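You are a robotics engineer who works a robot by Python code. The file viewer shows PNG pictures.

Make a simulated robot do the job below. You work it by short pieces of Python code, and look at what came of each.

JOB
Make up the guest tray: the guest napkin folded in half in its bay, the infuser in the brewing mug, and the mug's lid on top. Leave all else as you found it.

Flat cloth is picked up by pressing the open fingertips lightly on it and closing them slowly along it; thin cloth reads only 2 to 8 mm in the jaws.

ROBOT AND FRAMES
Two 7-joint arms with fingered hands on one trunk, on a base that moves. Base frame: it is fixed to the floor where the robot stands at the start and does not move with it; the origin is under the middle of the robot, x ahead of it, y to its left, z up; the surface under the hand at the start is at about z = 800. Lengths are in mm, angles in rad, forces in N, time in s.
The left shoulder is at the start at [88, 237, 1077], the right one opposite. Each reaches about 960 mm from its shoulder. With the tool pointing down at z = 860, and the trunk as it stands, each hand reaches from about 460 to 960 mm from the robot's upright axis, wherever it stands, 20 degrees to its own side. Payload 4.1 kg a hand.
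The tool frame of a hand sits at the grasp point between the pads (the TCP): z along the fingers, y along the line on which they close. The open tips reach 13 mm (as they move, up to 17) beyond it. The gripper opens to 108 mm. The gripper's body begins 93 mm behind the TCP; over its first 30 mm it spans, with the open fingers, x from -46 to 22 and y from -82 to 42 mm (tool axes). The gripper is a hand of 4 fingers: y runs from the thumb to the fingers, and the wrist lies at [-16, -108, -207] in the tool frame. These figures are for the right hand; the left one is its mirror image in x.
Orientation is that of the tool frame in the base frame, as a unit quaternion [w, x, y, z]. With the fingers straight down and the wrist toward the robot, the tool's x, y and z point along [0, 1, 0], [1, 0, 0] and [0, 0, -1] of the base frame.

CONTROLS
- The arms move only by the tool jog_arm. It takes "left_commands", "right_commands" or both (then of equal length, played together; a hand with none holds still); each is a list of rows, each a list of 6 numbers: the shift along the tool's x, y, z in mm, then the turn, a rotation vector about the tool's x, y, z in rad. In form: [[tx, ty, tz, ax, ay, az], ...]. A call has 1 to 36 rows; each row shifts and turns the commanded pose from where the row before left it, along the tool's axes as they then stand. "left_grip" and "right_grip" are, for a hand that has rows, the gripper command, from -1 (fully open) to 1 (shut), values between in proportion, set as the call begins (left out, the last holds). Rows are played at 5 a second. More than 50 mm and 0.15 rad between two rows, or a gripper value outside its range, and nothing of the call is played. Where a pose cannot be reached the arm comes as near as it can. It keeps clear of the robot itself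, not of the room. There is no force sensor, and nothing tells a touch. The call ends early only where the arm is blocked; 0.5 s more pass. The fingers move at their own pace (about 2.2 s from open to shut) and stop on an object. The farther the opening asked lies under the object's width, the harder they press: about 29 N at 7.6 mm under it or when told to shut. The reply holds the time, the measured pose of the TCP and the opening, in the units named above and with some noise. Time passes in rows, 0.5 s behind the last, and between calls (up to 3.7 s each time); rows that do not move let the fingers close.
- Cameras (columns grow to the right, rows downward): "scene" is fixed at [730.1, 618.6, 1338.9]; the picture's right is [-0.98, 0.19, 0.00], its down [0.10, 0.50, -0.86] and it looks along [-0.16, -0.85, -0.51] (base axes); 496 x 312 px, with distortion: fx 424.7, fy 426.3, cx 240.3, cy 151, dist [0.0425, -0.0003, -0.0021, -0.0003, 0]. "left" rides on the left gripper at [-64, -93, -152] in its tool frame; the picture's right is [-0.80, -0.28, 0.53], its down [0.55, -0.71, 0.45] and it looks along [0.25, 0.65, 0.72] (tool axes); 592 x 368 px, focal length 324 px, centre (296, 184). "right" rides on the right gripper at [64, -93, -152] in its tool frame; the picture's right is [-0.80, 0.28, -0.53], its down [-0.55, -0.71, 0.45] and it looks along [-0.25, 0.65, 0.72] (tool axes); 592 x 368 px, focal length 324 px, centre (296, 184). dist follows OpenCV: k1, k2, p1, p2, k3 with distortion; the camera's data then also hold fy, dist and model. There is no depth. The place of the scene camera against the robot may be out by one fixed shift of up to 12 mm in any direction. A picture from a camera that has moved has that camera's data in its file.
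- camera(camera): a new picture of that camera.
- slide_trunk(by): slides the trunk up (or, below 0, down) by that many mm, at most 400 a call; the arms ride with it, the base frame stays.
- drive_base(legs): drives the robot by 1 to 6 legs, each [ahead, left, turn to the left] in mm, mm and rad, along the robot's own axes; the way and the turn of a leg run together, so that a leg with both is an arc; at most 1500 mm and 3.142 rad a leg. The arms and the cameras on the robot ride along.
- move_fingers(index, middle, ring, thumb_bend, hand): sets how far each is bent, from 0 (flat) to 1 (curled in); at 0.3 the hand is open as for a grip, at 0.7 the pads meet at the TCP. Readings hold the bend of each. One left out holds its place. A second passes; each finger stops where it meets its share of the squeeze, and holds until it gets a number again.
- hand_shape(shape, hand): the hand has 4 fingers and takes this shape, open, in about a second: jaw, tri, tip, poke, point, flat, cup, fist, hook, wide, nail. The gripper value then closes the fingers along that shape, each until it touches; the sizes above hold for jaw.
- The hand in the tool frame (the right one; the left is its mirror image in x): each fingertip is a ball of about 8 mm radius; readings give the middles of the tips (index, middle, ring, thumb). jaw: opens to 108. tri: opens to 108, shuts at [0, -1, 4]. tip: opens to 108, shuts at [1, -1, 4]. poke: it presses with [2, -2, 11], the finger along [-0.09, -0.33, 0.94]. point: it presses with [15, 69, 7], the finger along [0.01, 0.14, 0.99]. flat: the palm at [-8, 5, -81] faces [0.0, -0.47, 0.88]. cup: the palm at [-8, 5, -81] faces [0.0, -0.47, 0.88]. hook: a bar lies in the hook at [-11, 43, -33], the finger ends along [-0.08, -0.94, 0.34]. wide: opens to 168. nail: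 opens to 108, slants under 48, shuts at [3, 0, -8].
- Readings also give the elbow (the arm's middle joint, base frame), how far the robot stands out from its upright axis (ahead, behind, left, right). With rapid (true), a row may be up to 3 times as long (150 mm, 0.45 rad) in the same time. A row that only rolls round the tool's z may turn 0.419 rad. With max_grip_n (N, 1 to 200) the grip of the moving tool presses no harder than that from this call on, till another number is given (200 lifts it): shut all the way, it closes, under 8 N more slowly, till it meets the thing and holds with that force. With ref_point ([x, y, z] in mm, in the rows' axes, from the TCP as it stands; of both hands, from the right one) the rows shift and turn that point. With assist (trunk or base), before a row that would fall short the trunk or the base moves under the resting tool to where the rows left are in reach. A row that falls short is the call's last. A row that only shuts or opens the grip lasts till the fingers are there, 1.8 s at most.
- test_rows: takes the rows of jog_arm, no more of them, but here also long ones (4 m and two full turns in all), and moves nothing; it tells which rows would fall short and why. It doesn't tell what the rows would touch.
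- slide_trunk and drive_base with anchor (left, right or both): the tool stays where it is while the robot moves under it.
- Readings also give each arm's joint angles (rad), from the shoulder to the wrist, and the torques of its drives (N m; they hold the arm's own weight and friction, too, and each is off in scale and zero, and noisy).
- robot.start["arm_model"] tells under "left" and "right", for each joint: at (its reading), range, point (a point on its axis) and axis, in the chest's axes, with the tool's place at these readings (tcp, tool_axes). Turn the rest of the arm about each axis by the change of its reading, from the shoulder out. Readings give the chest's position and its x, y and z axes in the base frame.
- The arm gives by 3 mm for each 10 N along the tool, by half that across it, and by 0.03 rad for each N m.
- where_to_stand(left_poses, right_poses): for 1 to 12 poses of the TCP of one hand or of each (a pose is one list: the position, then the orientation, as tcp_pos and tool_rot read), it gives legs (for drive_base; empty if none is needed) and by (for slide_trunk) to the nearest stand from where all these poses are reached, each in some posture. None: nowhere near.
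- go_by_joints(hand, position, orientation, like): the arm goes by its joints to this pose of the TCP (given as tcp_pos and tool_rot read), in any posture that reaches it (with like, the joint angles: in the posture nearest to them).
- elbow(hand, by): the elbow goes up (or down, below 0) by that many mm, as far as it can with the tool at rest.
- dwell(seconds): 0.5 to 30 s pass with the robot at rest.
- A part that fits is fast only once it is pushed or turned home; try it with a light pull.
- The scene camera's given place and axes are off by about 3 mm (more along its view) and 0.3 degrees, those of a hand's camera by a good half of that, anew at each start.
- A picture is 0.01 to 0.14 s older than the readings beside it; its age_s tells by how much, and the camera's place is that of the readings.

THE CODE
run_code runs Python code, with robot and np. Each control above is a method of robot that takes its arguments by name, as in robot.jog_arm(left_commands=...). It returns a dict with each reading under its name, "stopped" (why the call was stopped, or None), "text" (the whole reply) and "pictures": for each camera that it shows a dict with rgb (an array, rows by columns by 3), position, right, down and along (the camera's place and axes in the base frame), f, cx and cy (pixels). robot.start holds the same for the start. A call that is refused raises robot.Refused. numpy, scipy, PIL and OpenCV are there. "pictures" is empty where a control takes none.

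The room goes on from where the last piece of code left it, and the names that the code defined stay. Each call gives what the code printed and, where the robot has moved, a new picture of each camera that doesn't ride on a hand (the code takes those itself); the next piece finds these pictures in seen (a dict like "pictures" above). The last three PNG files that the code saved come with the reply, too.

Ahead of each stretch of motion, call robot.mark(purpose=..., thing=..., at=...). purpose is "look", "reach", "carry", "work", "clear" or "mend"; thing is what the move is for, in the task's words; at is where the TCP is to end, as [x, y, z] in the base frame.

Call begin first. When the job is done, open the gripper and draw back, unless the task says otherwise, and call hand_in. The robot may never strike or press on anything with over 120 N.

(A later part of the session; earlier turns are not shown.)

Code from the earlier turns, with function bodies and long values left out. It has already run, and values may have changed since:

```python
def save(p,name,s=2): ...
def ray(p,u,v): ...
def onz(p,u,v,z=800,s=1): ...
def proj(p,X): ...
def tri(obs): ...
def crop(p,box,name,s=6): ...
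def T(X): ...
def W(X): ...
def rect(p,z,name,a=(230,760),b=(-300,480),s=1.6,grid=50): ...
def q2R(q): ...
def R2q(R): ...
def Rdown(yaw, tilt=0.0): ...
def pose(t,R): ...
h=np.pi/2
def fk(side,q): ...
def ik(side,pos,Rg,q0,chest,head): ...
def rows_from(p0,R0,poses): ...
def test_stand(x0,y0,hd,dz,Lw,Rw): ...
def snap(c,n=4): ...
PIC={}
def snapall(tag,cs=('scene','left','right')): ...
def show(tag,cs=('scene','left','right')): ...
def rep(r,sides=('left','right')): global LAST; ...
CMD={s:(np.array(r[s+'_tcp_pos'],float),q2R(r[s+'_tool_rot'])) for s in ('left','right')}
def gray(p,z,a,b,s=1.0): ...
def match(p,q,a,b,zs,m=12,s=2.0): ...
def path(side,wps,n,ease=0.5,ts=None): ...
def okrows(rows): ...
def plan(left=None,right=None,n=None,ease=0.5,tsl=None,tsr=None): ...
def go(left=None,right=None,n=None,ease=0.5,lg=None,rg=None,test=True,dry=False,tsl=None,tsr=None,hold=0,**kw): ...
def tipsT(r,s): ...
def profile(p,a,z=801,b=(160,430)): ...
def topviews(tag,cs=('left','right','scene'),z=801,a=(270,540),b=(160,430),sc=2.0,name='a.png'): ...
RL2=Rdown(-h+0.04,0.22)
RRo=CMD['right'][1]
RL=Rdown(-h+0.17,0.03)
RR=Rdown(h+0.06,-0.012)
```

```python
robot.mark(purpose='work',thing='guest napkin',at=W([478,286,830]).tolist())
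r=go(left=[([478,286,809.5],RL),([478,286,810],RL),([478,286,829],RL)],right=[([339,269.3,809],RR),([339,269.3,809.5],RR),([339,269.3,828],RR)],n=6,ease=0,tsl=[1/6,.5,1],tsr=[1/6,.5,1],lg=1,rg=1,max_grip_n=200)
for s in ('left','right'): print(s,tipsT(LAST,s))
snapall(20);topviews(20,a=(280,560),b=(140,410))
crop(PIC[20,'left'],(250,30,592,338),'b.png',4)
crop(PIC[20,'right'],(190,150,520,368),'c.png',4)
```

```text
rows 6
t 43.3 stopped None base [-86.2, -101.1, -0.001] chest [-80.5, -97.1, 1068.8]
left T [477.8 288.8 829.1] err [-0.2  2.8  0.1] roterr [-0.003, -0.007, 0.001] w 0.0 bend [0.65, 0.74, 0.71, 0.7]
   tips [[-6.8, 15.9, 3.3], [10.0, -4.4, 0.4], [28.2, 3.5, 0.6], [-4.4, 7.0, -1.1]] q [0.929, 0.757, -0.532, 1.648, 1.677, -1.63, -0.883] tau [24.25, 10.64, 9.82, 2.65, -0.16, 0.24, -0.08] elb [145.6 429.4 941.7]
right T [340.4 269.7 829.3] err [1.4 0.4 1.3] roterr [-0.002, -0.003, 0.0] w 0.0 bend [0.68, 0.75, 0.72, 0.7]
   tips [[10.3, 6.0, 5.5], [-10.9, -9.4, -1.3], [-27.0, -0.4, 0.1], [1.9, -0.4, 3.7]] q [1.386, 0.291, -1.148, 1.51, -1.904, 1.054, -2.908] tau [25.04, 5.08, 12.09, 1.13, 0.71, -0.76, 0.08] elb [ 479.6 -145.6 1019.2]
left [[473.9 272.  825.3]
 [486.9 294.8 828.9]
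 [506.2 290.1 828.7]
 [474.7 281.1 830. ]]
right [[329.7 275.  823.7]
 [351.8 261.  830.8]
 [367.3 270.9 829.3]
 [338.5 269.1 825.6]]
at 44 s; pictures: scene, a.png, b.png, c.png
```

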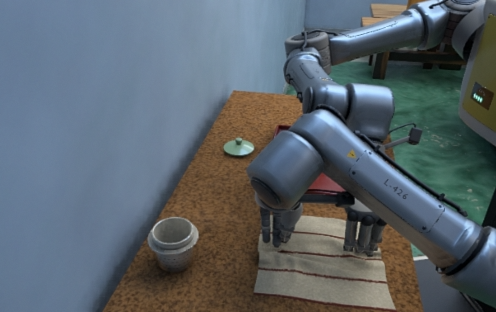

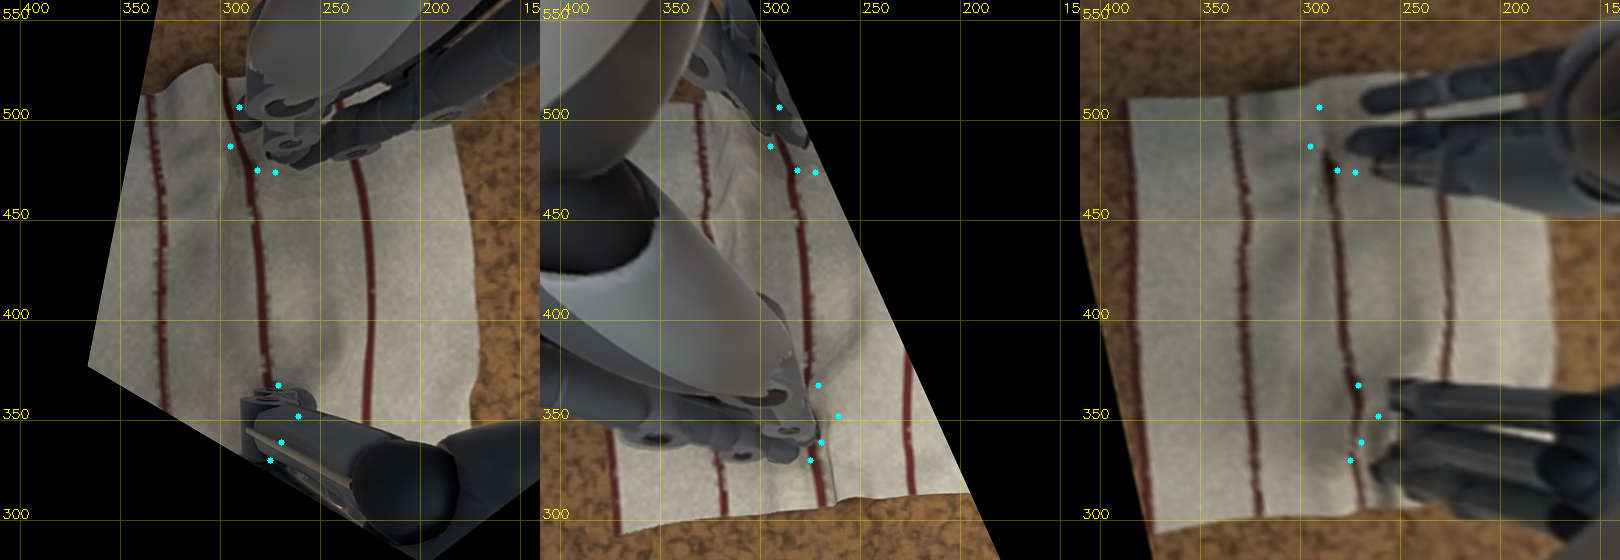

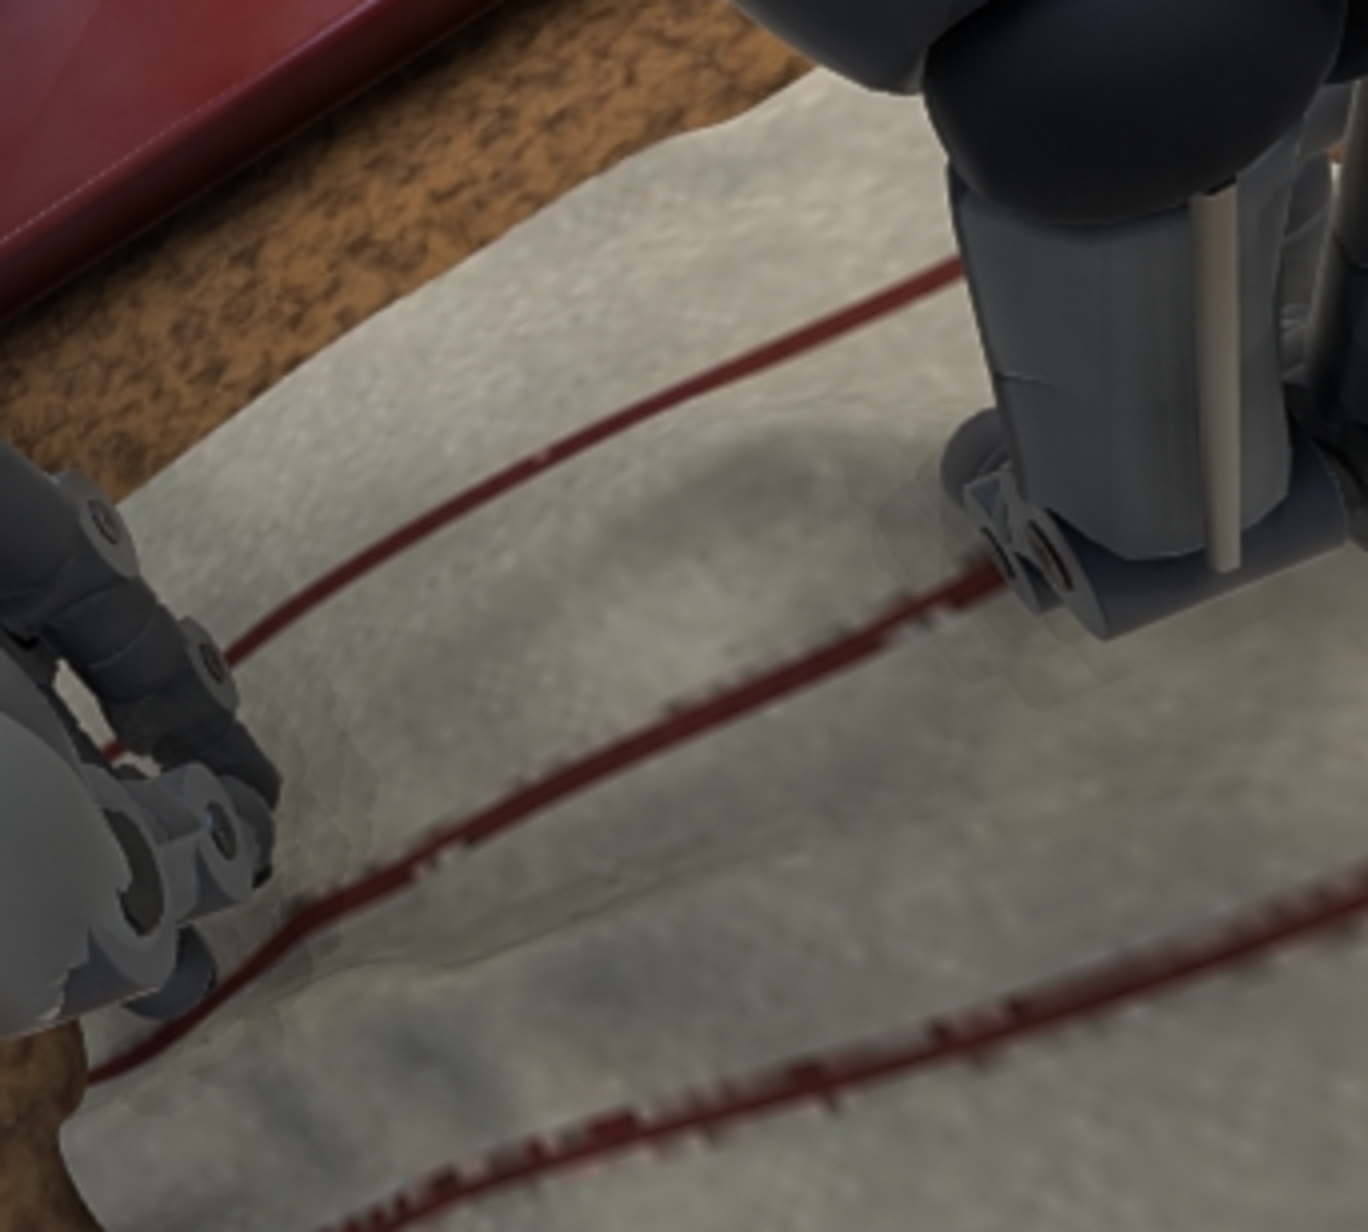

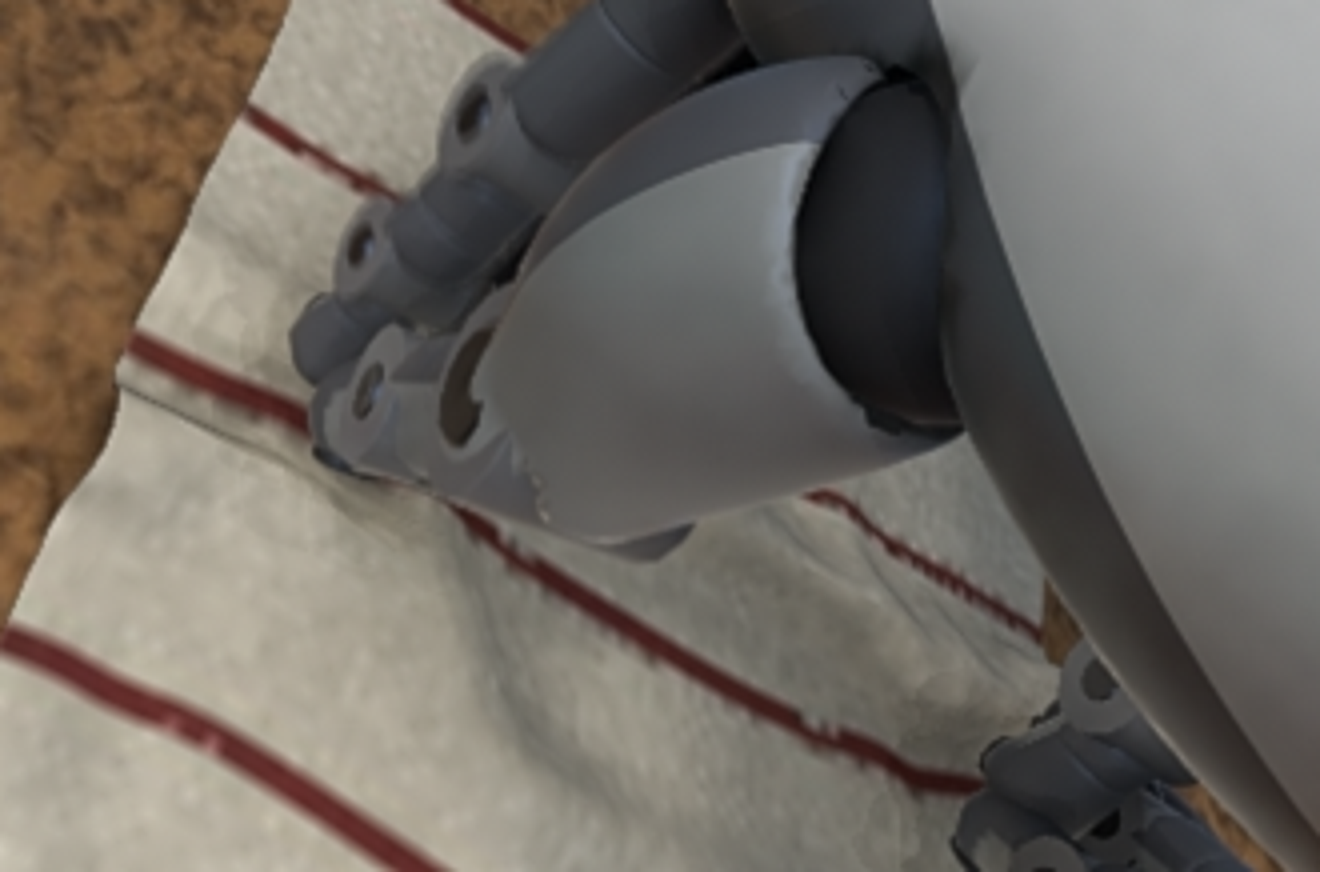

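```python
robot.mark(purpose='mend',thing='guest napkin',at=W([480,257,813]).tolist())
RL=Rdown(-h+0.15,-0.05);RR=Rdown(h+0.05,0.05)
r=go(left=[([478,274,824],RL)],right=[([338,288,824],RR)],n=3,hold=1,ease=0.3,lg=0.44,rg=0.44)
for s in ('left','right'): print(s,tipsT(LAST,s))
snapall(21);topviews(21,a=(280,560),b=(140,410))
for key in [(21,'left'),(21,'right'),(21,'scene')]:
    for a in (315,339,400,450,478): print(key,a,profile(PIC[key],a,b=(140,430)))
crop(PIC[21,'left'],(250,30,592,338),'b.png',4)
crop(PIC[21,'right'],(190,150,520,368),'c.png',4)
```

```text
rows 3
t 45.5 stopped None base [-86.1, -101.1, -0.001] chest [-80.4, -97.1, 1068.9]
left T [477.4 277.  825.1] err [-0.6  3.   1.1] roterr [-0.002, 0.002, 0.005] w 29.6 bend [0.59, 0.59, 0.59, 0.59]
   tips [[-8.4, 22.8, 5.2], [9.7, 22.5, 4.2], [28.2, 24.0, 0.7], [0.7, -24.2, 2.8]] q [0.909, 0.738, -0.506, 1.625, 1.728, -1.621, -0.908] tau [23.85, 11.15, 8.99, 2.82, -0.13, 0.2, 0.01] elb [143.2 425.1 937. ]
right T [339.  289.5 825.9] err [1.  1.5 1.9] roterr [-0.002, -0.001, 0.0] w 29.8 bend [0.59, 0.59, 0.59, 0.58]
   tips [[9.1, 21.7, 4.5], [-9.7, 23.3, 3.4], [-27.3, 22.6, 0.3], [-0.5, -22.8, 2.0]] q [1.37, 0.269, -1.147, 1.489, -1.95, 0.997, -2.892] tau [24.82, 5.19, 11.57, 1.65, 0.65, -0.83, 0.09] elb [ 473.4 -142.1 1009.7]
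left [[472.6 252.9 821.2]
 [490.4 256.  822. ]
 [508.9 257.6 825.4]
 [474.3 300.8 821. ]]
right [[328.8 310.9 822.4]
 [347.5 313.4 823.6]
 [365.1 313.4 826.8]
 [340.6 266.9 822.8]]
(21, 'left') 315 []
(21, 'left') 339 [184.8, 185.5, 187.8, 188.8, 189.0, 225.0, 230.0, 253.2, 253.8, 254.8, 261.5, 261.8, 262.2, 262.8, 284.2, 284.8, 286.5, 287.0, 287.2, 288.5, 289.0, 289.2]
(21, 'left') 400 [172.2, 223.0, 227.2, 276.2, 281.8, 327.2, 332.5, 350.0]
(21, 'left') 450 [176.0, 225.0, 230.2, 280.0, 284.2, 327.5, 332.2, 339.2]
(21, 'left') 478 [181.2, 227.2, 247.8, 282.8, 287.0, 288.0, 296.0, 296.8, 298.8, 299.5, 304.8, 330.2]
(21, 'right') 315 [217.8, 222.8, 227.2, 267.8, 273.5, 317.5, 321.5, 370.8]
(21, 'right') 339 [229.8, 320.5, 321.8, 425.8]
(21, 'right') 400 [255.5, 274.5, 278.2]
(21, 'right') 450 [277.5, 278.8, 283.0, 326.5, 330.5, 385.8]
(21, 'right') 478 [290.0, 327.5, 332.5, 376.2]
(21, 'scene') 315 [164.0, 193.0, 223.5, 260.8, 263.8, 281.8, 319.5, 324.0, 374.0]
(21, 'scene') 339 [161.2, 271.5, 280.0, 289.0, 294.2, 296.2, 320.2, 326.0, 376.2]
(21, 'scene') 400 [147.8, 148.2, 173.0, 225.0, 226.8, 276.0, 282.0, 325.5, 331.2, 381.5]
(21, 'scene') 450 [153.0, 155.0, 155.2, 155.8, 156.0, 156.2, 156.8, 157.0, 172.5, 172.8, 173.2, 226.5, 230.5, 280.5, 280.8, 281.0, 283.5, 324.8, 328.5, 328.8, 329.0, 381.0]
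(21, 'scene') 478 [155.0, 161.5, 196.0, 294.2, 329.0, 333.0, 383.0]
at 46 s; pictures: scene, a.png, b.png, c.png
```

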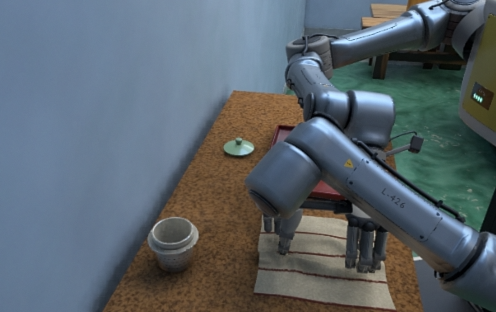

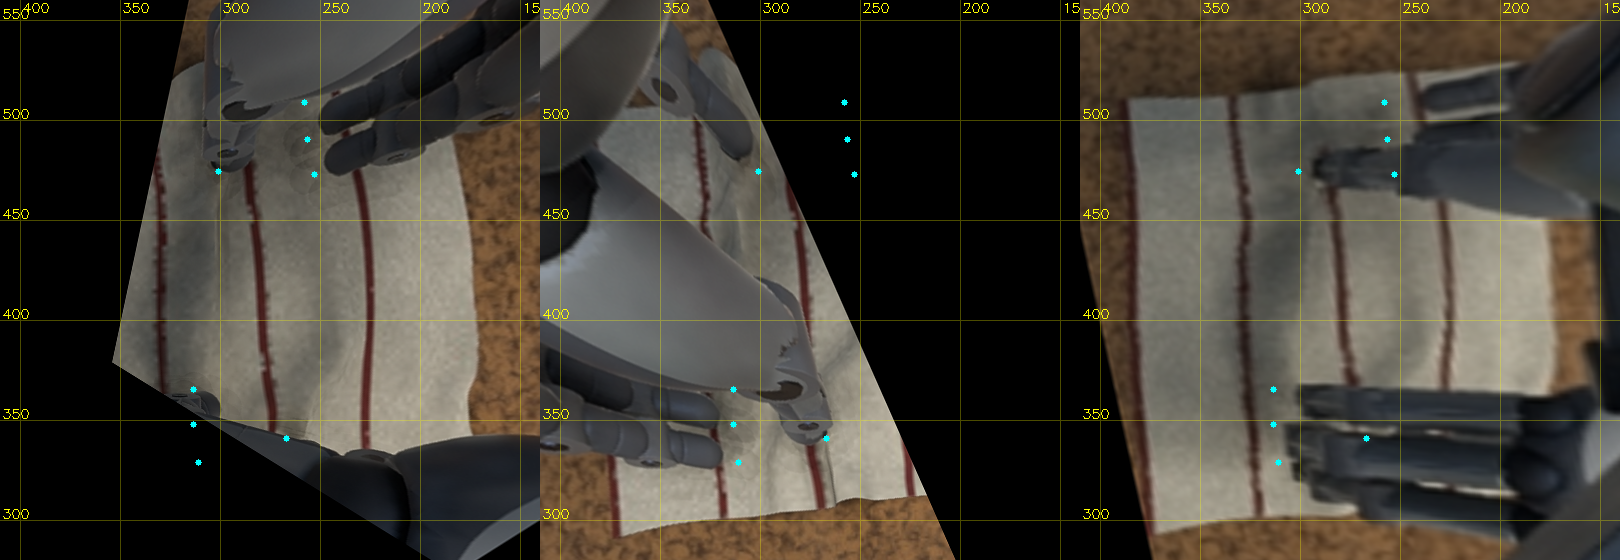

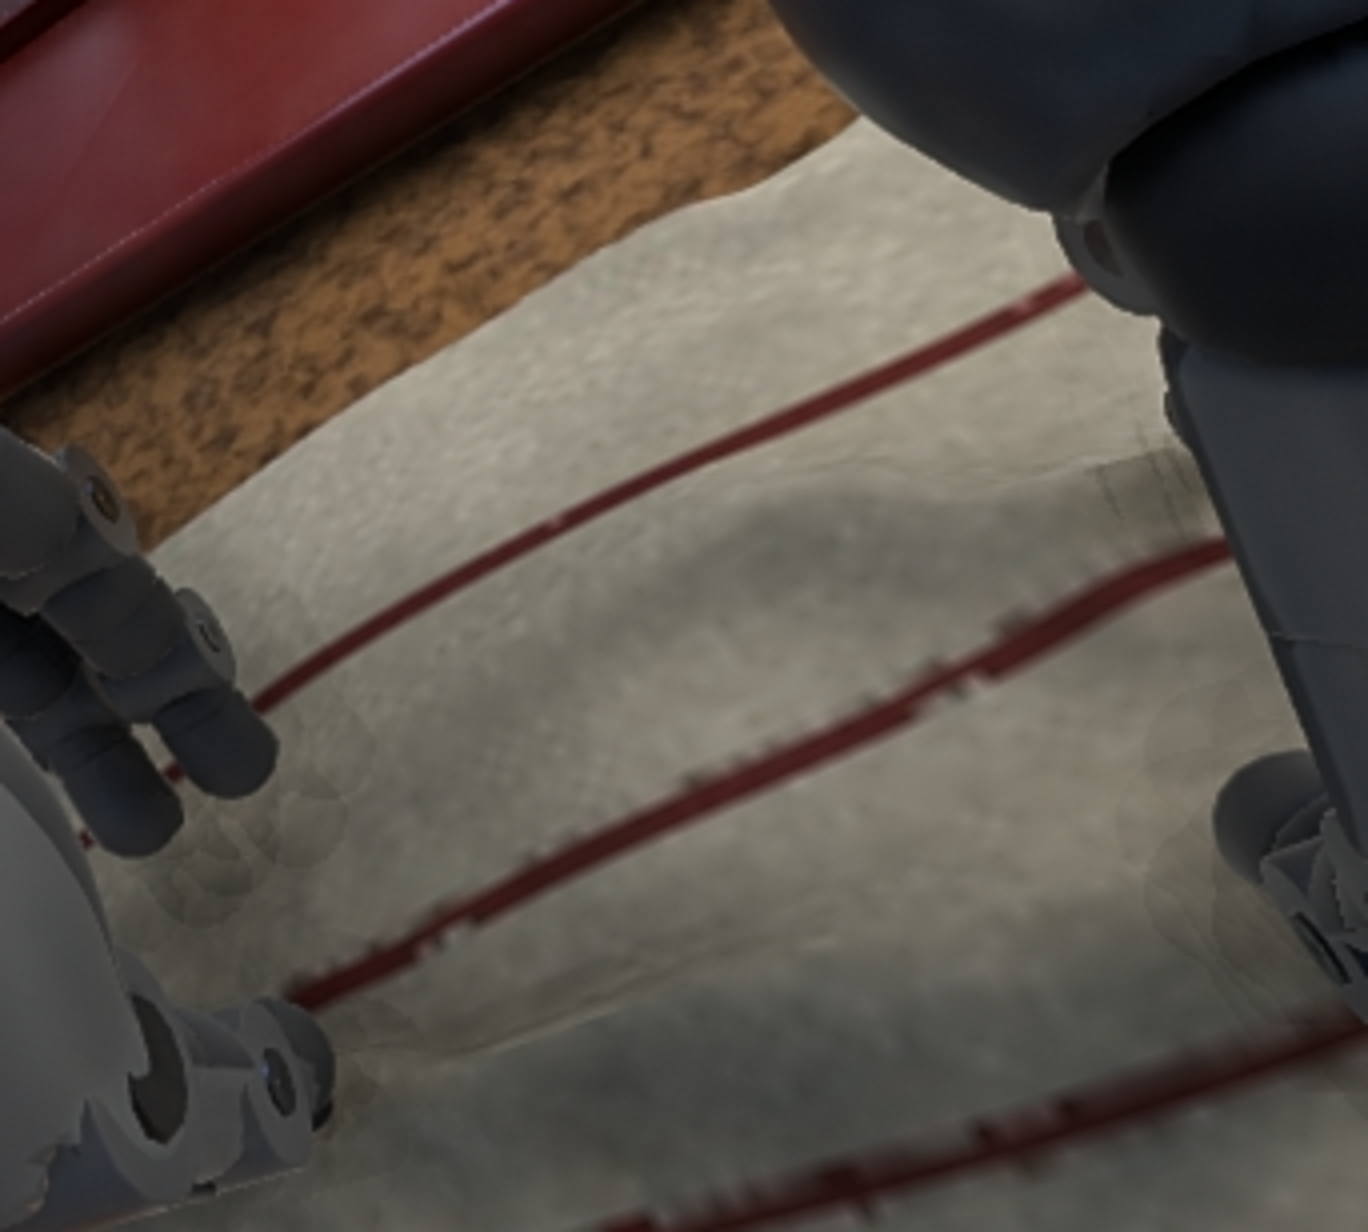

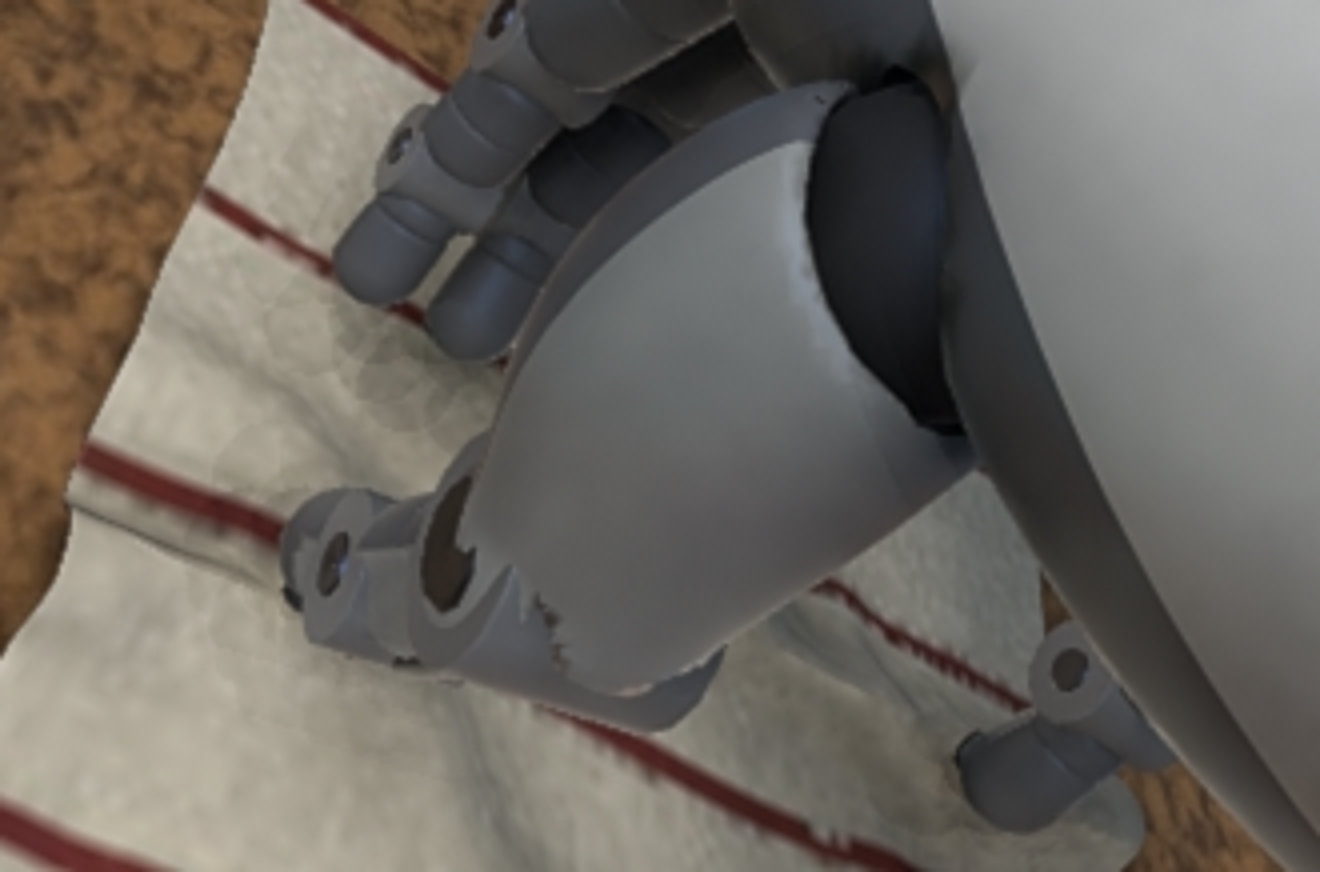

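```python
robot.mark(purpose='work',thing='guest napkin',at=W([480,259,813]).tolist())
r=go(left=[([478,275,811.2],RL),([478.3,273,811],RL),([480,259,811],RL)],right=[([338,284,810.5],RR),([337.7,286,810.3],RR),([336,300,810.3],RR)],n=9,ease=0,tsl=[3/9,4/9,1],tsr=[3/9,4/9,1])
for s in ('left','right'): print(s,tipsT(LAST,s))
snapall(22);topviews(22,a=(280,560),b=(140,410))
for key in [(22,'left'),(22,'right'),(22,'scene')]:
    for a in (315,339,400,450,478): print(key,a,profile(PIC[key],a,b=(140,430)))
crop(PIC[22,'left'],(250,30,592,368),'b.png',4)
crop(PIC[22,'right'],(190,150,560,368),'c.png',4)
```

```text
rows 9
t 47.8 stopped None base [-86.1, -101.1, -0.001] chest [-82.0, -97.8, 1067.7]
left T [479.3 261.  813.6] err [-0.7  2.   2.6] roterr [0.008, 0.003, 0.003] w 29.7 bend [0.59, 0.59, 0.59, 0.59]
   tips [[-8.4, 22.8, 5.2], [9.7, 22.5, 4.2], [28.2, 24.0, 0.7], [1.5, -23.2, 3.1]] q [0.901, 0.716, -0.527, 1.637, 1.696, -1.602, -0.892] tau [21.56, 7.62, 6.71, 3.2, 0.44, 0.52, -0.06] elb [145.6 421.  927. ]
right T [337.5 300.6 814.2] err [1.5 0.6 3.9] roterr [-0.01, -0.003, 0.0] w 29.8 bend [0.59, 0.59, 0.59, 0.58]
   tips [[9.1, 21.7, 4.5], [-9.7, 23.3, 3.4], [-27.3, 22.6, 0.3], [-0.5, -22.8, 2.0]] q [1.368, 0.236, -1.161, 1.436, -1.951, 0.981, -2.913] tau [22.61, 4.12, 10.13, 1.42, 0.17, -1.09, 0.1] elb [ 467.5 -129.2 1009.3]
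left [[474.5 237.  809.4]
 [492.3 240.1 810.2]
 [510.9 241.5 813.6]
 [477.3 284.  809.5]]
right [[327.3 322.  810.5]
 [346.  324.5 811.8]
 [363.6 324.5 814.9]
 [339.1 277.9 811.3]]
(22, 'left') 315 [168.5, 194.0, 194.2, 194.8]
(22, 'left') 339 [187.0, 238.5, 243.5, 273.0]
(22, 'left') 400 [180.2, 230.8, 236.2, 275.5, 281.5, 325.8, 330.5, 338.0]
(22, 'left') 450 [180.5, 229.0, 234.2, 273.8, 280.0, 281.8, 292.5, 322.5, 326.5, 327.5]
(22, 'left') 478 [183.2, 208.0, 211.0, 216.8, 247.8, 272.5, 291.0, 321.5]
(22, 'right') 315 [227.5, 235.8, 240.5, 285.2, 290.2, 319.2, 323.8, 373.2]
(22, 'right') 339 [241.5, 319.5, 325.0, 343.2, 344.8, 398.5, 399.0, 422.8]
(22, 'right') 400 [265.0]
(22, 'right') 450 [287.8, 316.0, 320.2, 377.2]
(22, 'right') 478 [299.8, 317.0, 321.5, 371.5, 375.8, 379.8]
(22, 'scene') 315 [197.8, 221.8, 236.8, 238.5, 245.0, 298.8, 314.0, 314.8, 322.2, 326.5, 376.8]
(22, 'scene') 339 [194.8, 314.2, 327.8, 328.8, 377.2]
(22, 'scene') 400 [179.2, 230.5, 235.5, 268.2, 276.8, 321.0, 327.2, 378.2]
(22, 'scene') 450 [180.0, 228.8, 229.0, 229.2, 232.5, 263.8, 271.8, 282.0, 287.2, 320.5, 323.8, 374.5]
(22, 'scene') 478 [190.0, 224.2, 230.2, 249.8, 252.0, 258.5, 266.2, 296.8, 320.5, 323.2, 374.0]
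at 48 s; pictures: scene, a.png, b.png, c.png
```

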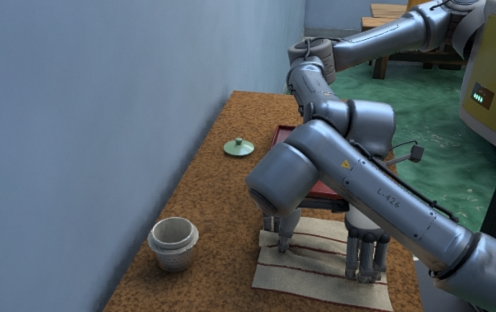

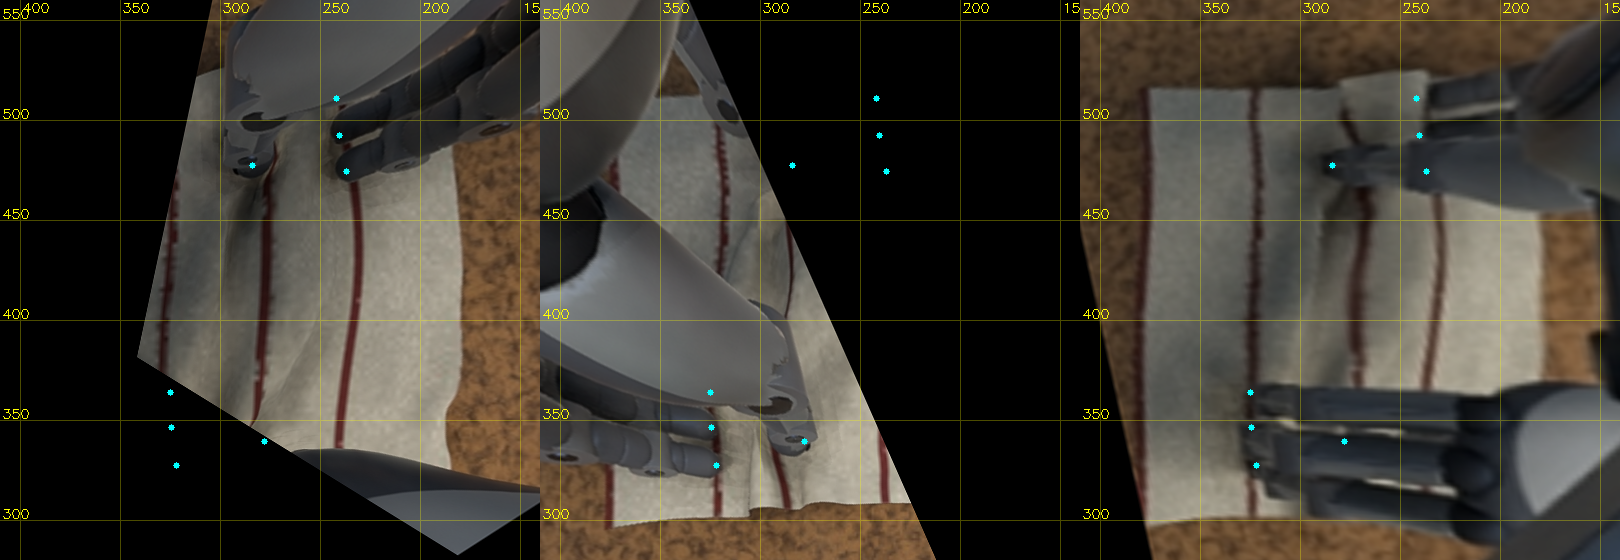

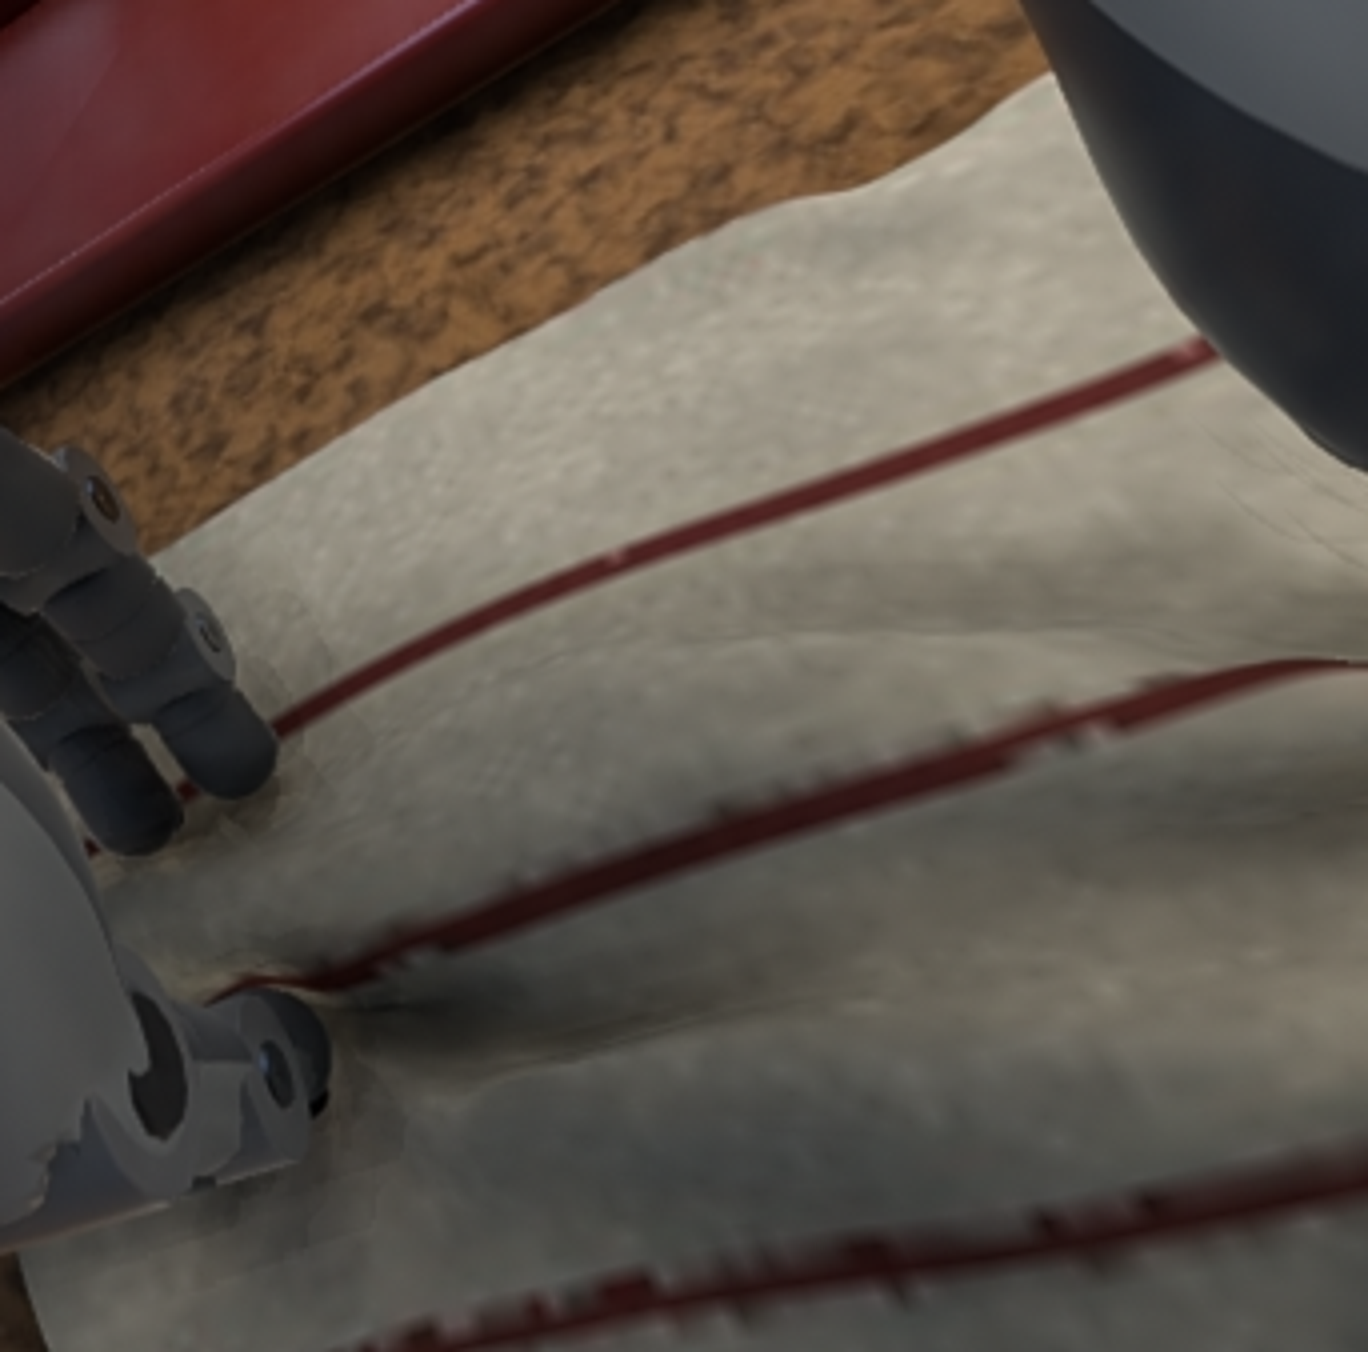

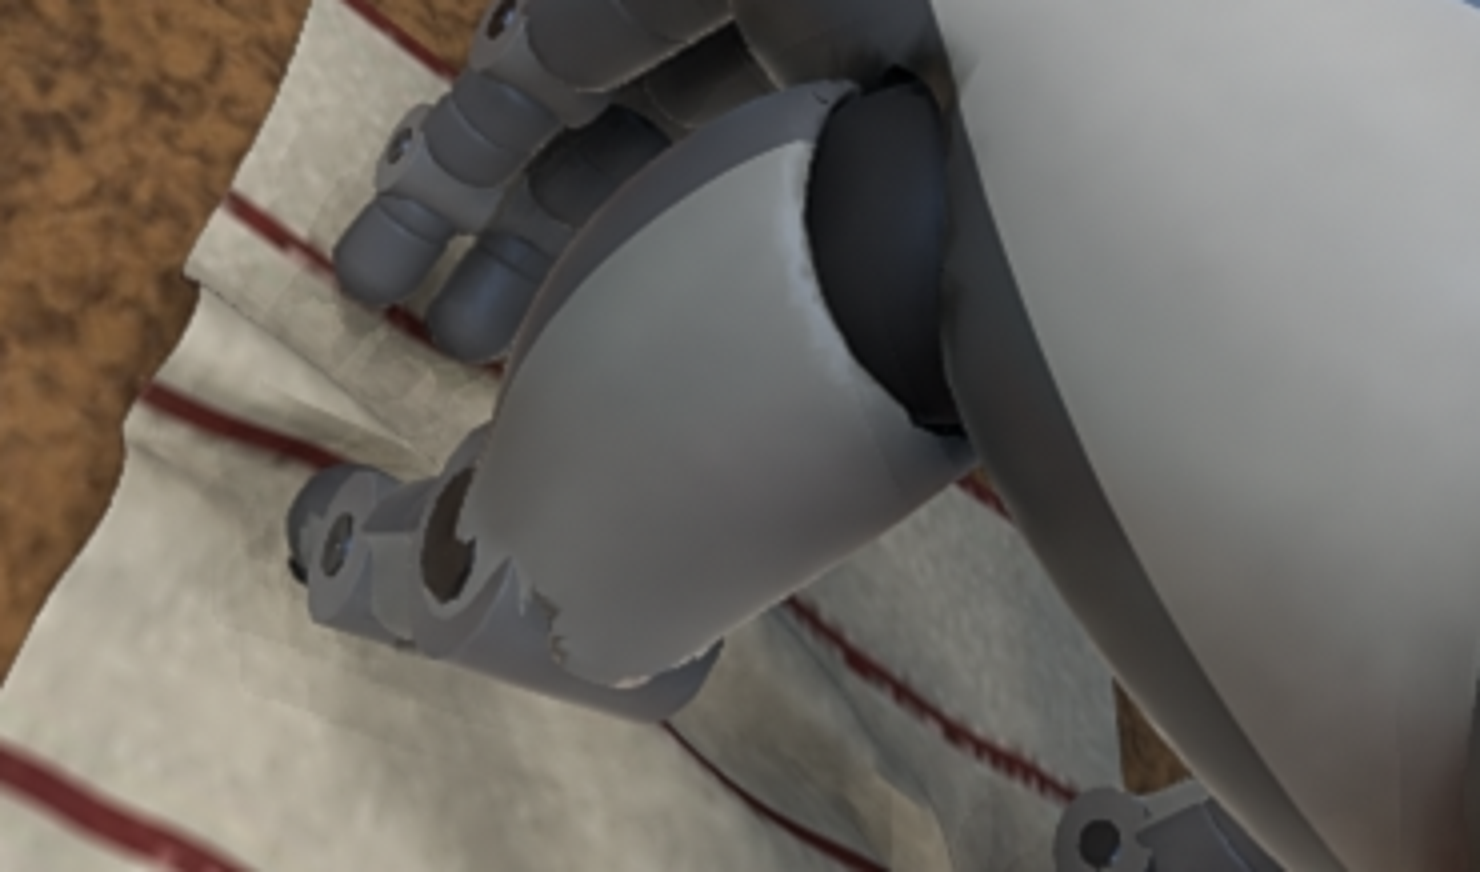

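```python
robot.mark(purpose='work',thing='guest napkin',at=W([479,266,813]).tolist())
RL=Rdown(-h+0.15,-0.02);RR=Rdown(h+0.05,0.02)
r=go(left=[([479.2,266,810.8],RL)],right=[([336.8,293,810],RR)],n=3,hold=2,ease=0,lg=1,rg=1,max_grip_n=200)
for s in ('left','right'): print(s,tipsT(LAST,s))
snapall(23);topviews(23,a=(280,560),b=(140,410))
crop(PIC[23,'left'],(250,30,592,368),'b.png',4)
crop(PIC[23,'right'],(190,150,560,368),'c.png',4)
```

```text
rows 3
t 49.8 stopped None base [-86.1, -101.1, -0.001] chest [-82.1, -98.2, 1067.5]
left T [477.7 267.2 815.3] err [-1.5  1.2  4.5] roterr [0.004, -0.0, 0.005] w 0.0 bend [0.7, 0.71, 0.71, 0.7]
   tips [[-8.6, 0.0, 3.8], [9.8, 2.9, 4.7], [27.4, 1.9, 0.9], [0.2, -13.1, 6.3]] q [0.904, 0.726, -0.532, 1.642, 1.686, -1.609, -0.895] tau [20.27, 9.17, 5.86, 2.53, -0.05, -0.07, -0.03] elb [147.8 421.8 929.5]
right T [339.  293.2 814. ] err [2.2 0.2 4. ] roterr [-0.002, 0.0, 0.0] w 0.0 bend [0.71, 0.71, 0.71, 0.7]
   tips [[9.0, 2.1, 4.4], [-9.9, 3.2, 4.1], [-27.1, 1.6, 1.1], [-0.3, -11.6, 4.1]] q [1.365, 0.237, -1.152, 1.438, -1.941, 1.011, -2.923] tau [21.69, 2.66, 8.67, 2.13, 0.56, -0.87, 0.09] elb [ 470.7 -131.8 1007.4]
left [[469.2 265.8 811.5]
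 [487.8 265.8 810.6]
 [505.  269.6 814.4]
 [475.8 280.1 808.8]]
right [[329.9 294.9 809.6]
 [348.7 297.  810. ]
 [365.9 296.2 813. ]
 [339.8 281.7 809.7]]
at 50 s; pictures: scene, a.png, b.png, c.png
```

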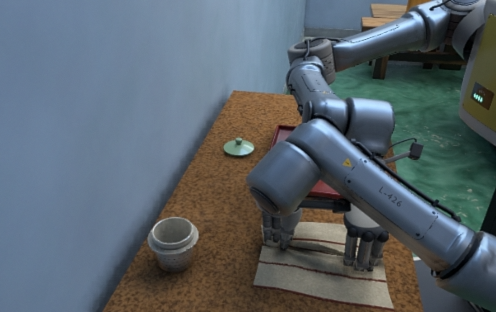

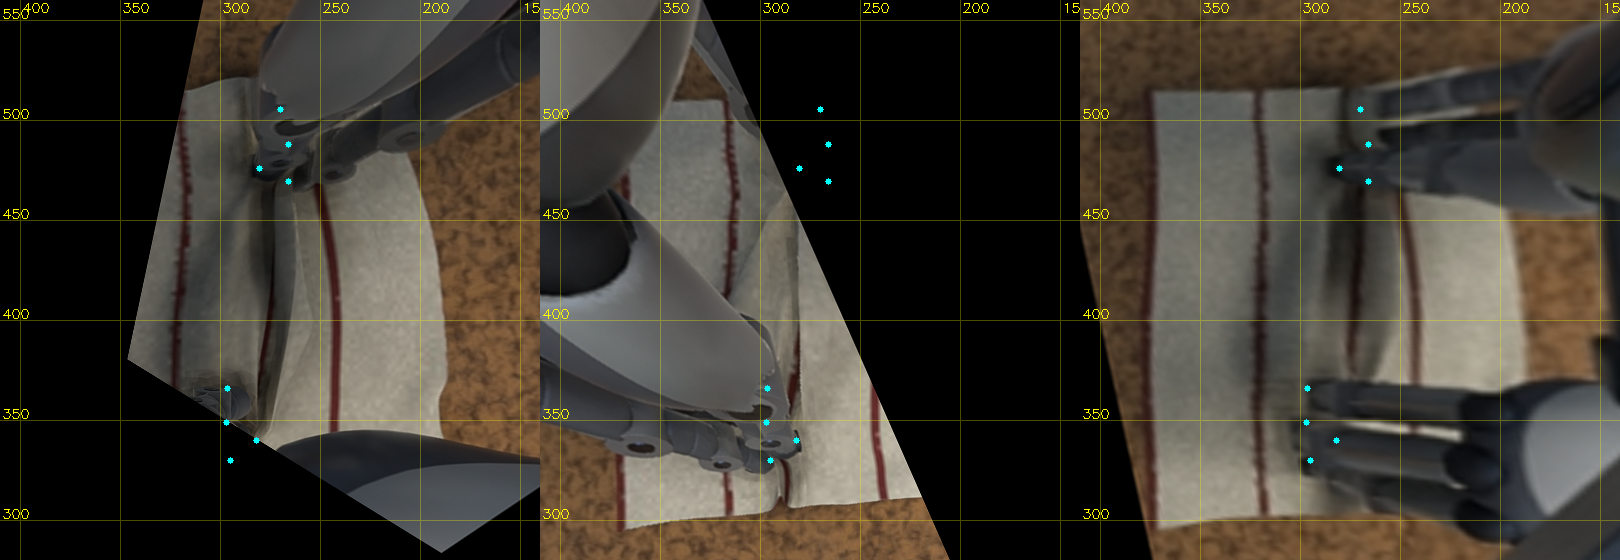

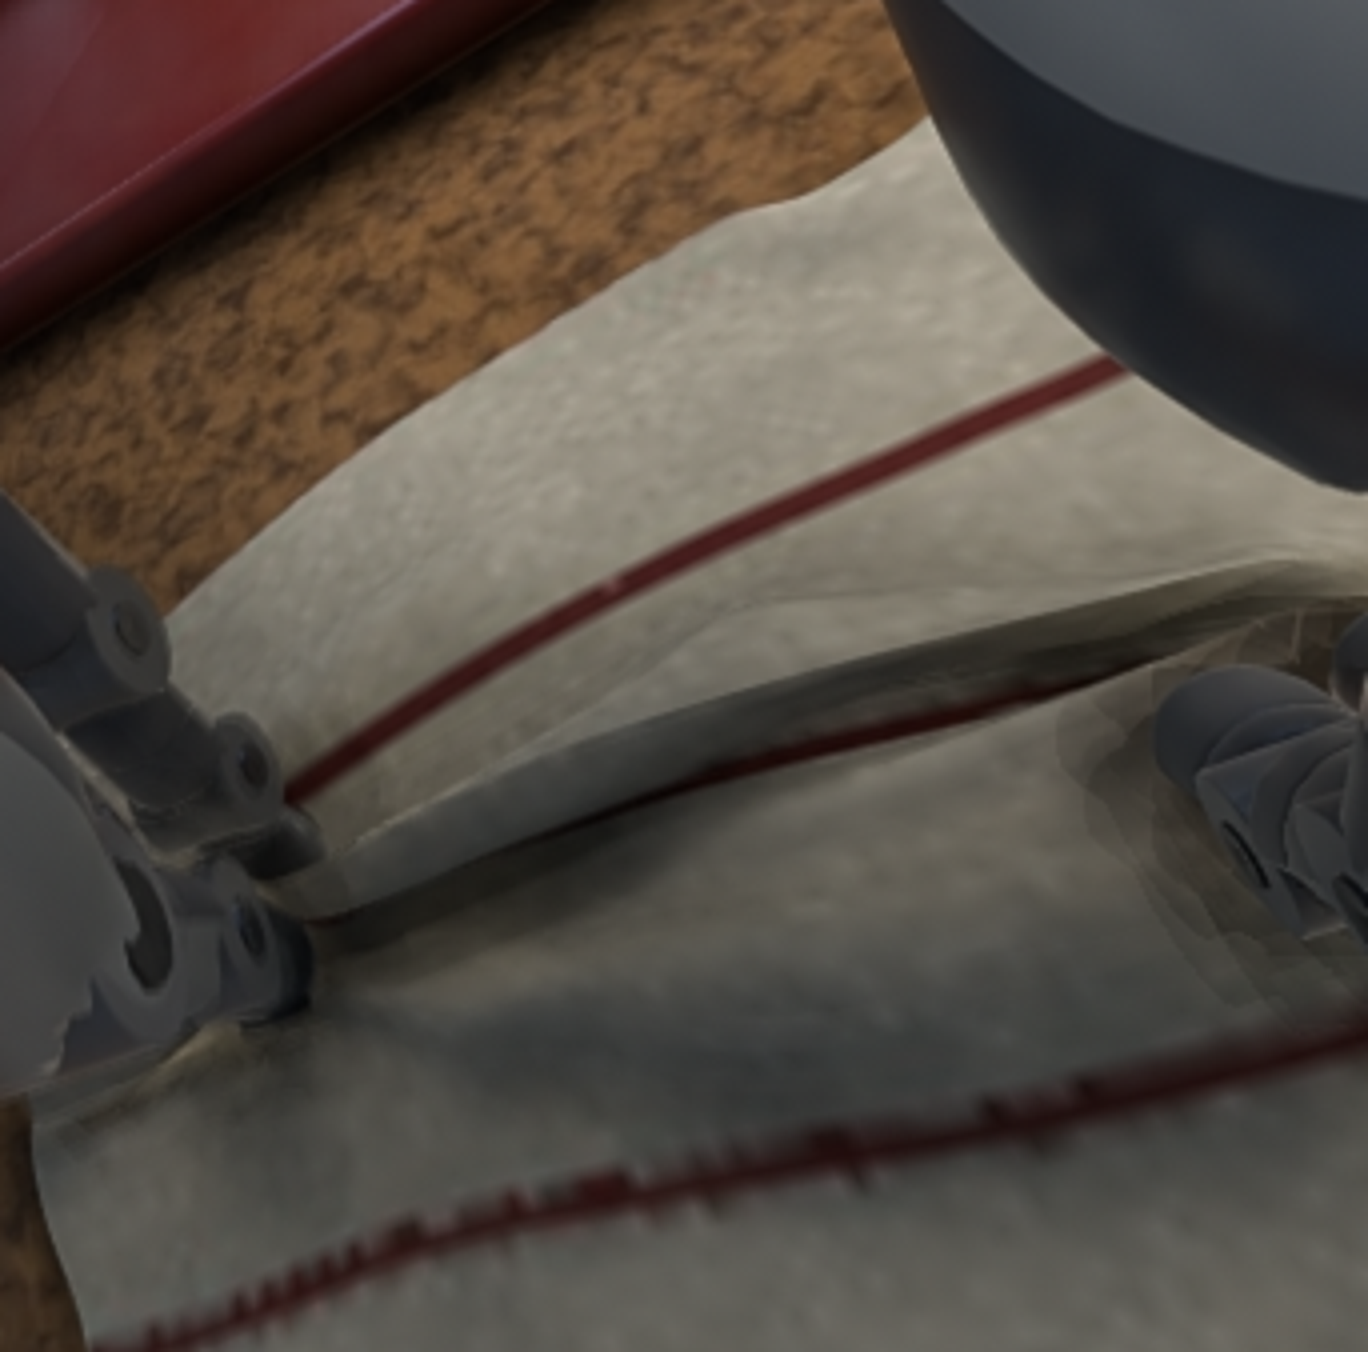

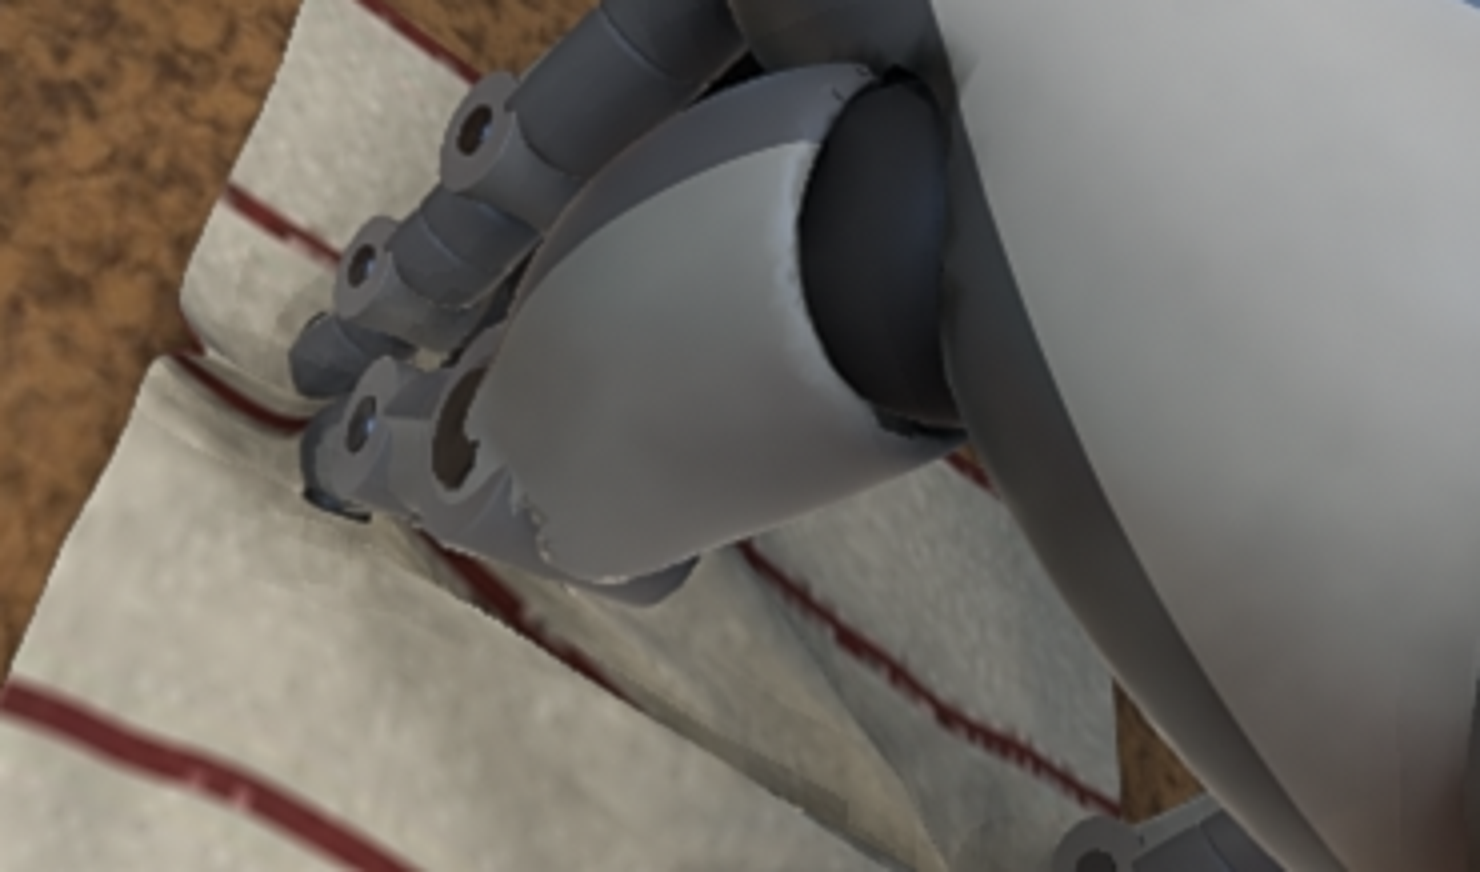

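```python
robot.mark(purpose='carry',thing='guest napkin',at=W([479,266,870]).tolist())
r=go(left=[([479.2,266,822],RL),([480,267,865],RL)],right=[([336.8,293,821],RR),([336.8,290,865],RR)],n=8,ease=0,tsl=[3/8,1],tsr=[3/8,1])
for s in ('left','right'): print(s,tipsT(LAST,s))
snapall(24);show(24)
```

```text
rows 8
t 52.6 stopped None base [-86.2, -101.1, -0.001] chest [-81.2, -97.9, 1067.2]
left T [478.9 268.3 865.8] err [-1.1  1.3  0.8] roterr [-0.002, -0.002, 0.004] w 0.0 bend [0.7, 0.72, 0.72, 0.7]
   tips [[-10.4, 1.9, 4.5], [10.8, -2.0, 2.5], [28.1, 0.1, 1.3], [-1.1, -7.7, 3.8]] q [0.97, 0.747, -0.497, 1.656, 1.745, -1.658, -0.833] tau [24.87, 10.64, 8.84, 2.27, -0.22, 0.39, -0.12] elb [154.3 429.3 953. ]
right T [337.  291.8 867.8] err [0.2 1.8 2.8] roterr [0.002, 0.001, 0.0] w 0.0 bend [0.7, 0.72, 0.72, 0.7]
   tips [[8.9, 3.4, 3.4], [-10.8, 1.3, 2.4], [-27.4, 0.2, 1.4], [0.7, -8.1, 4.9]] q [1.44, 0.267, -1.107, 1.471, -1.88, 1.068, -2.897] tau [25.93, 4.49, 12.25, 1.25, 0.97, -0.82, 0.07] elb [ 473.8 -130.  1039.9]
left [[468.9 264.7 861.4]
 [489.2 271.8 863.2]
 [506.6 272.4 864.5]
 [476.6 275.6 861.8]]
right [[328.  294.9 864.5]
 [347.8 293.7 865.4]
 [364.4 293.4 866.4]
 [336.7 283.8 862.7]]
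at 53 s; pictures: scene, scene.png, left.png, right.png
```

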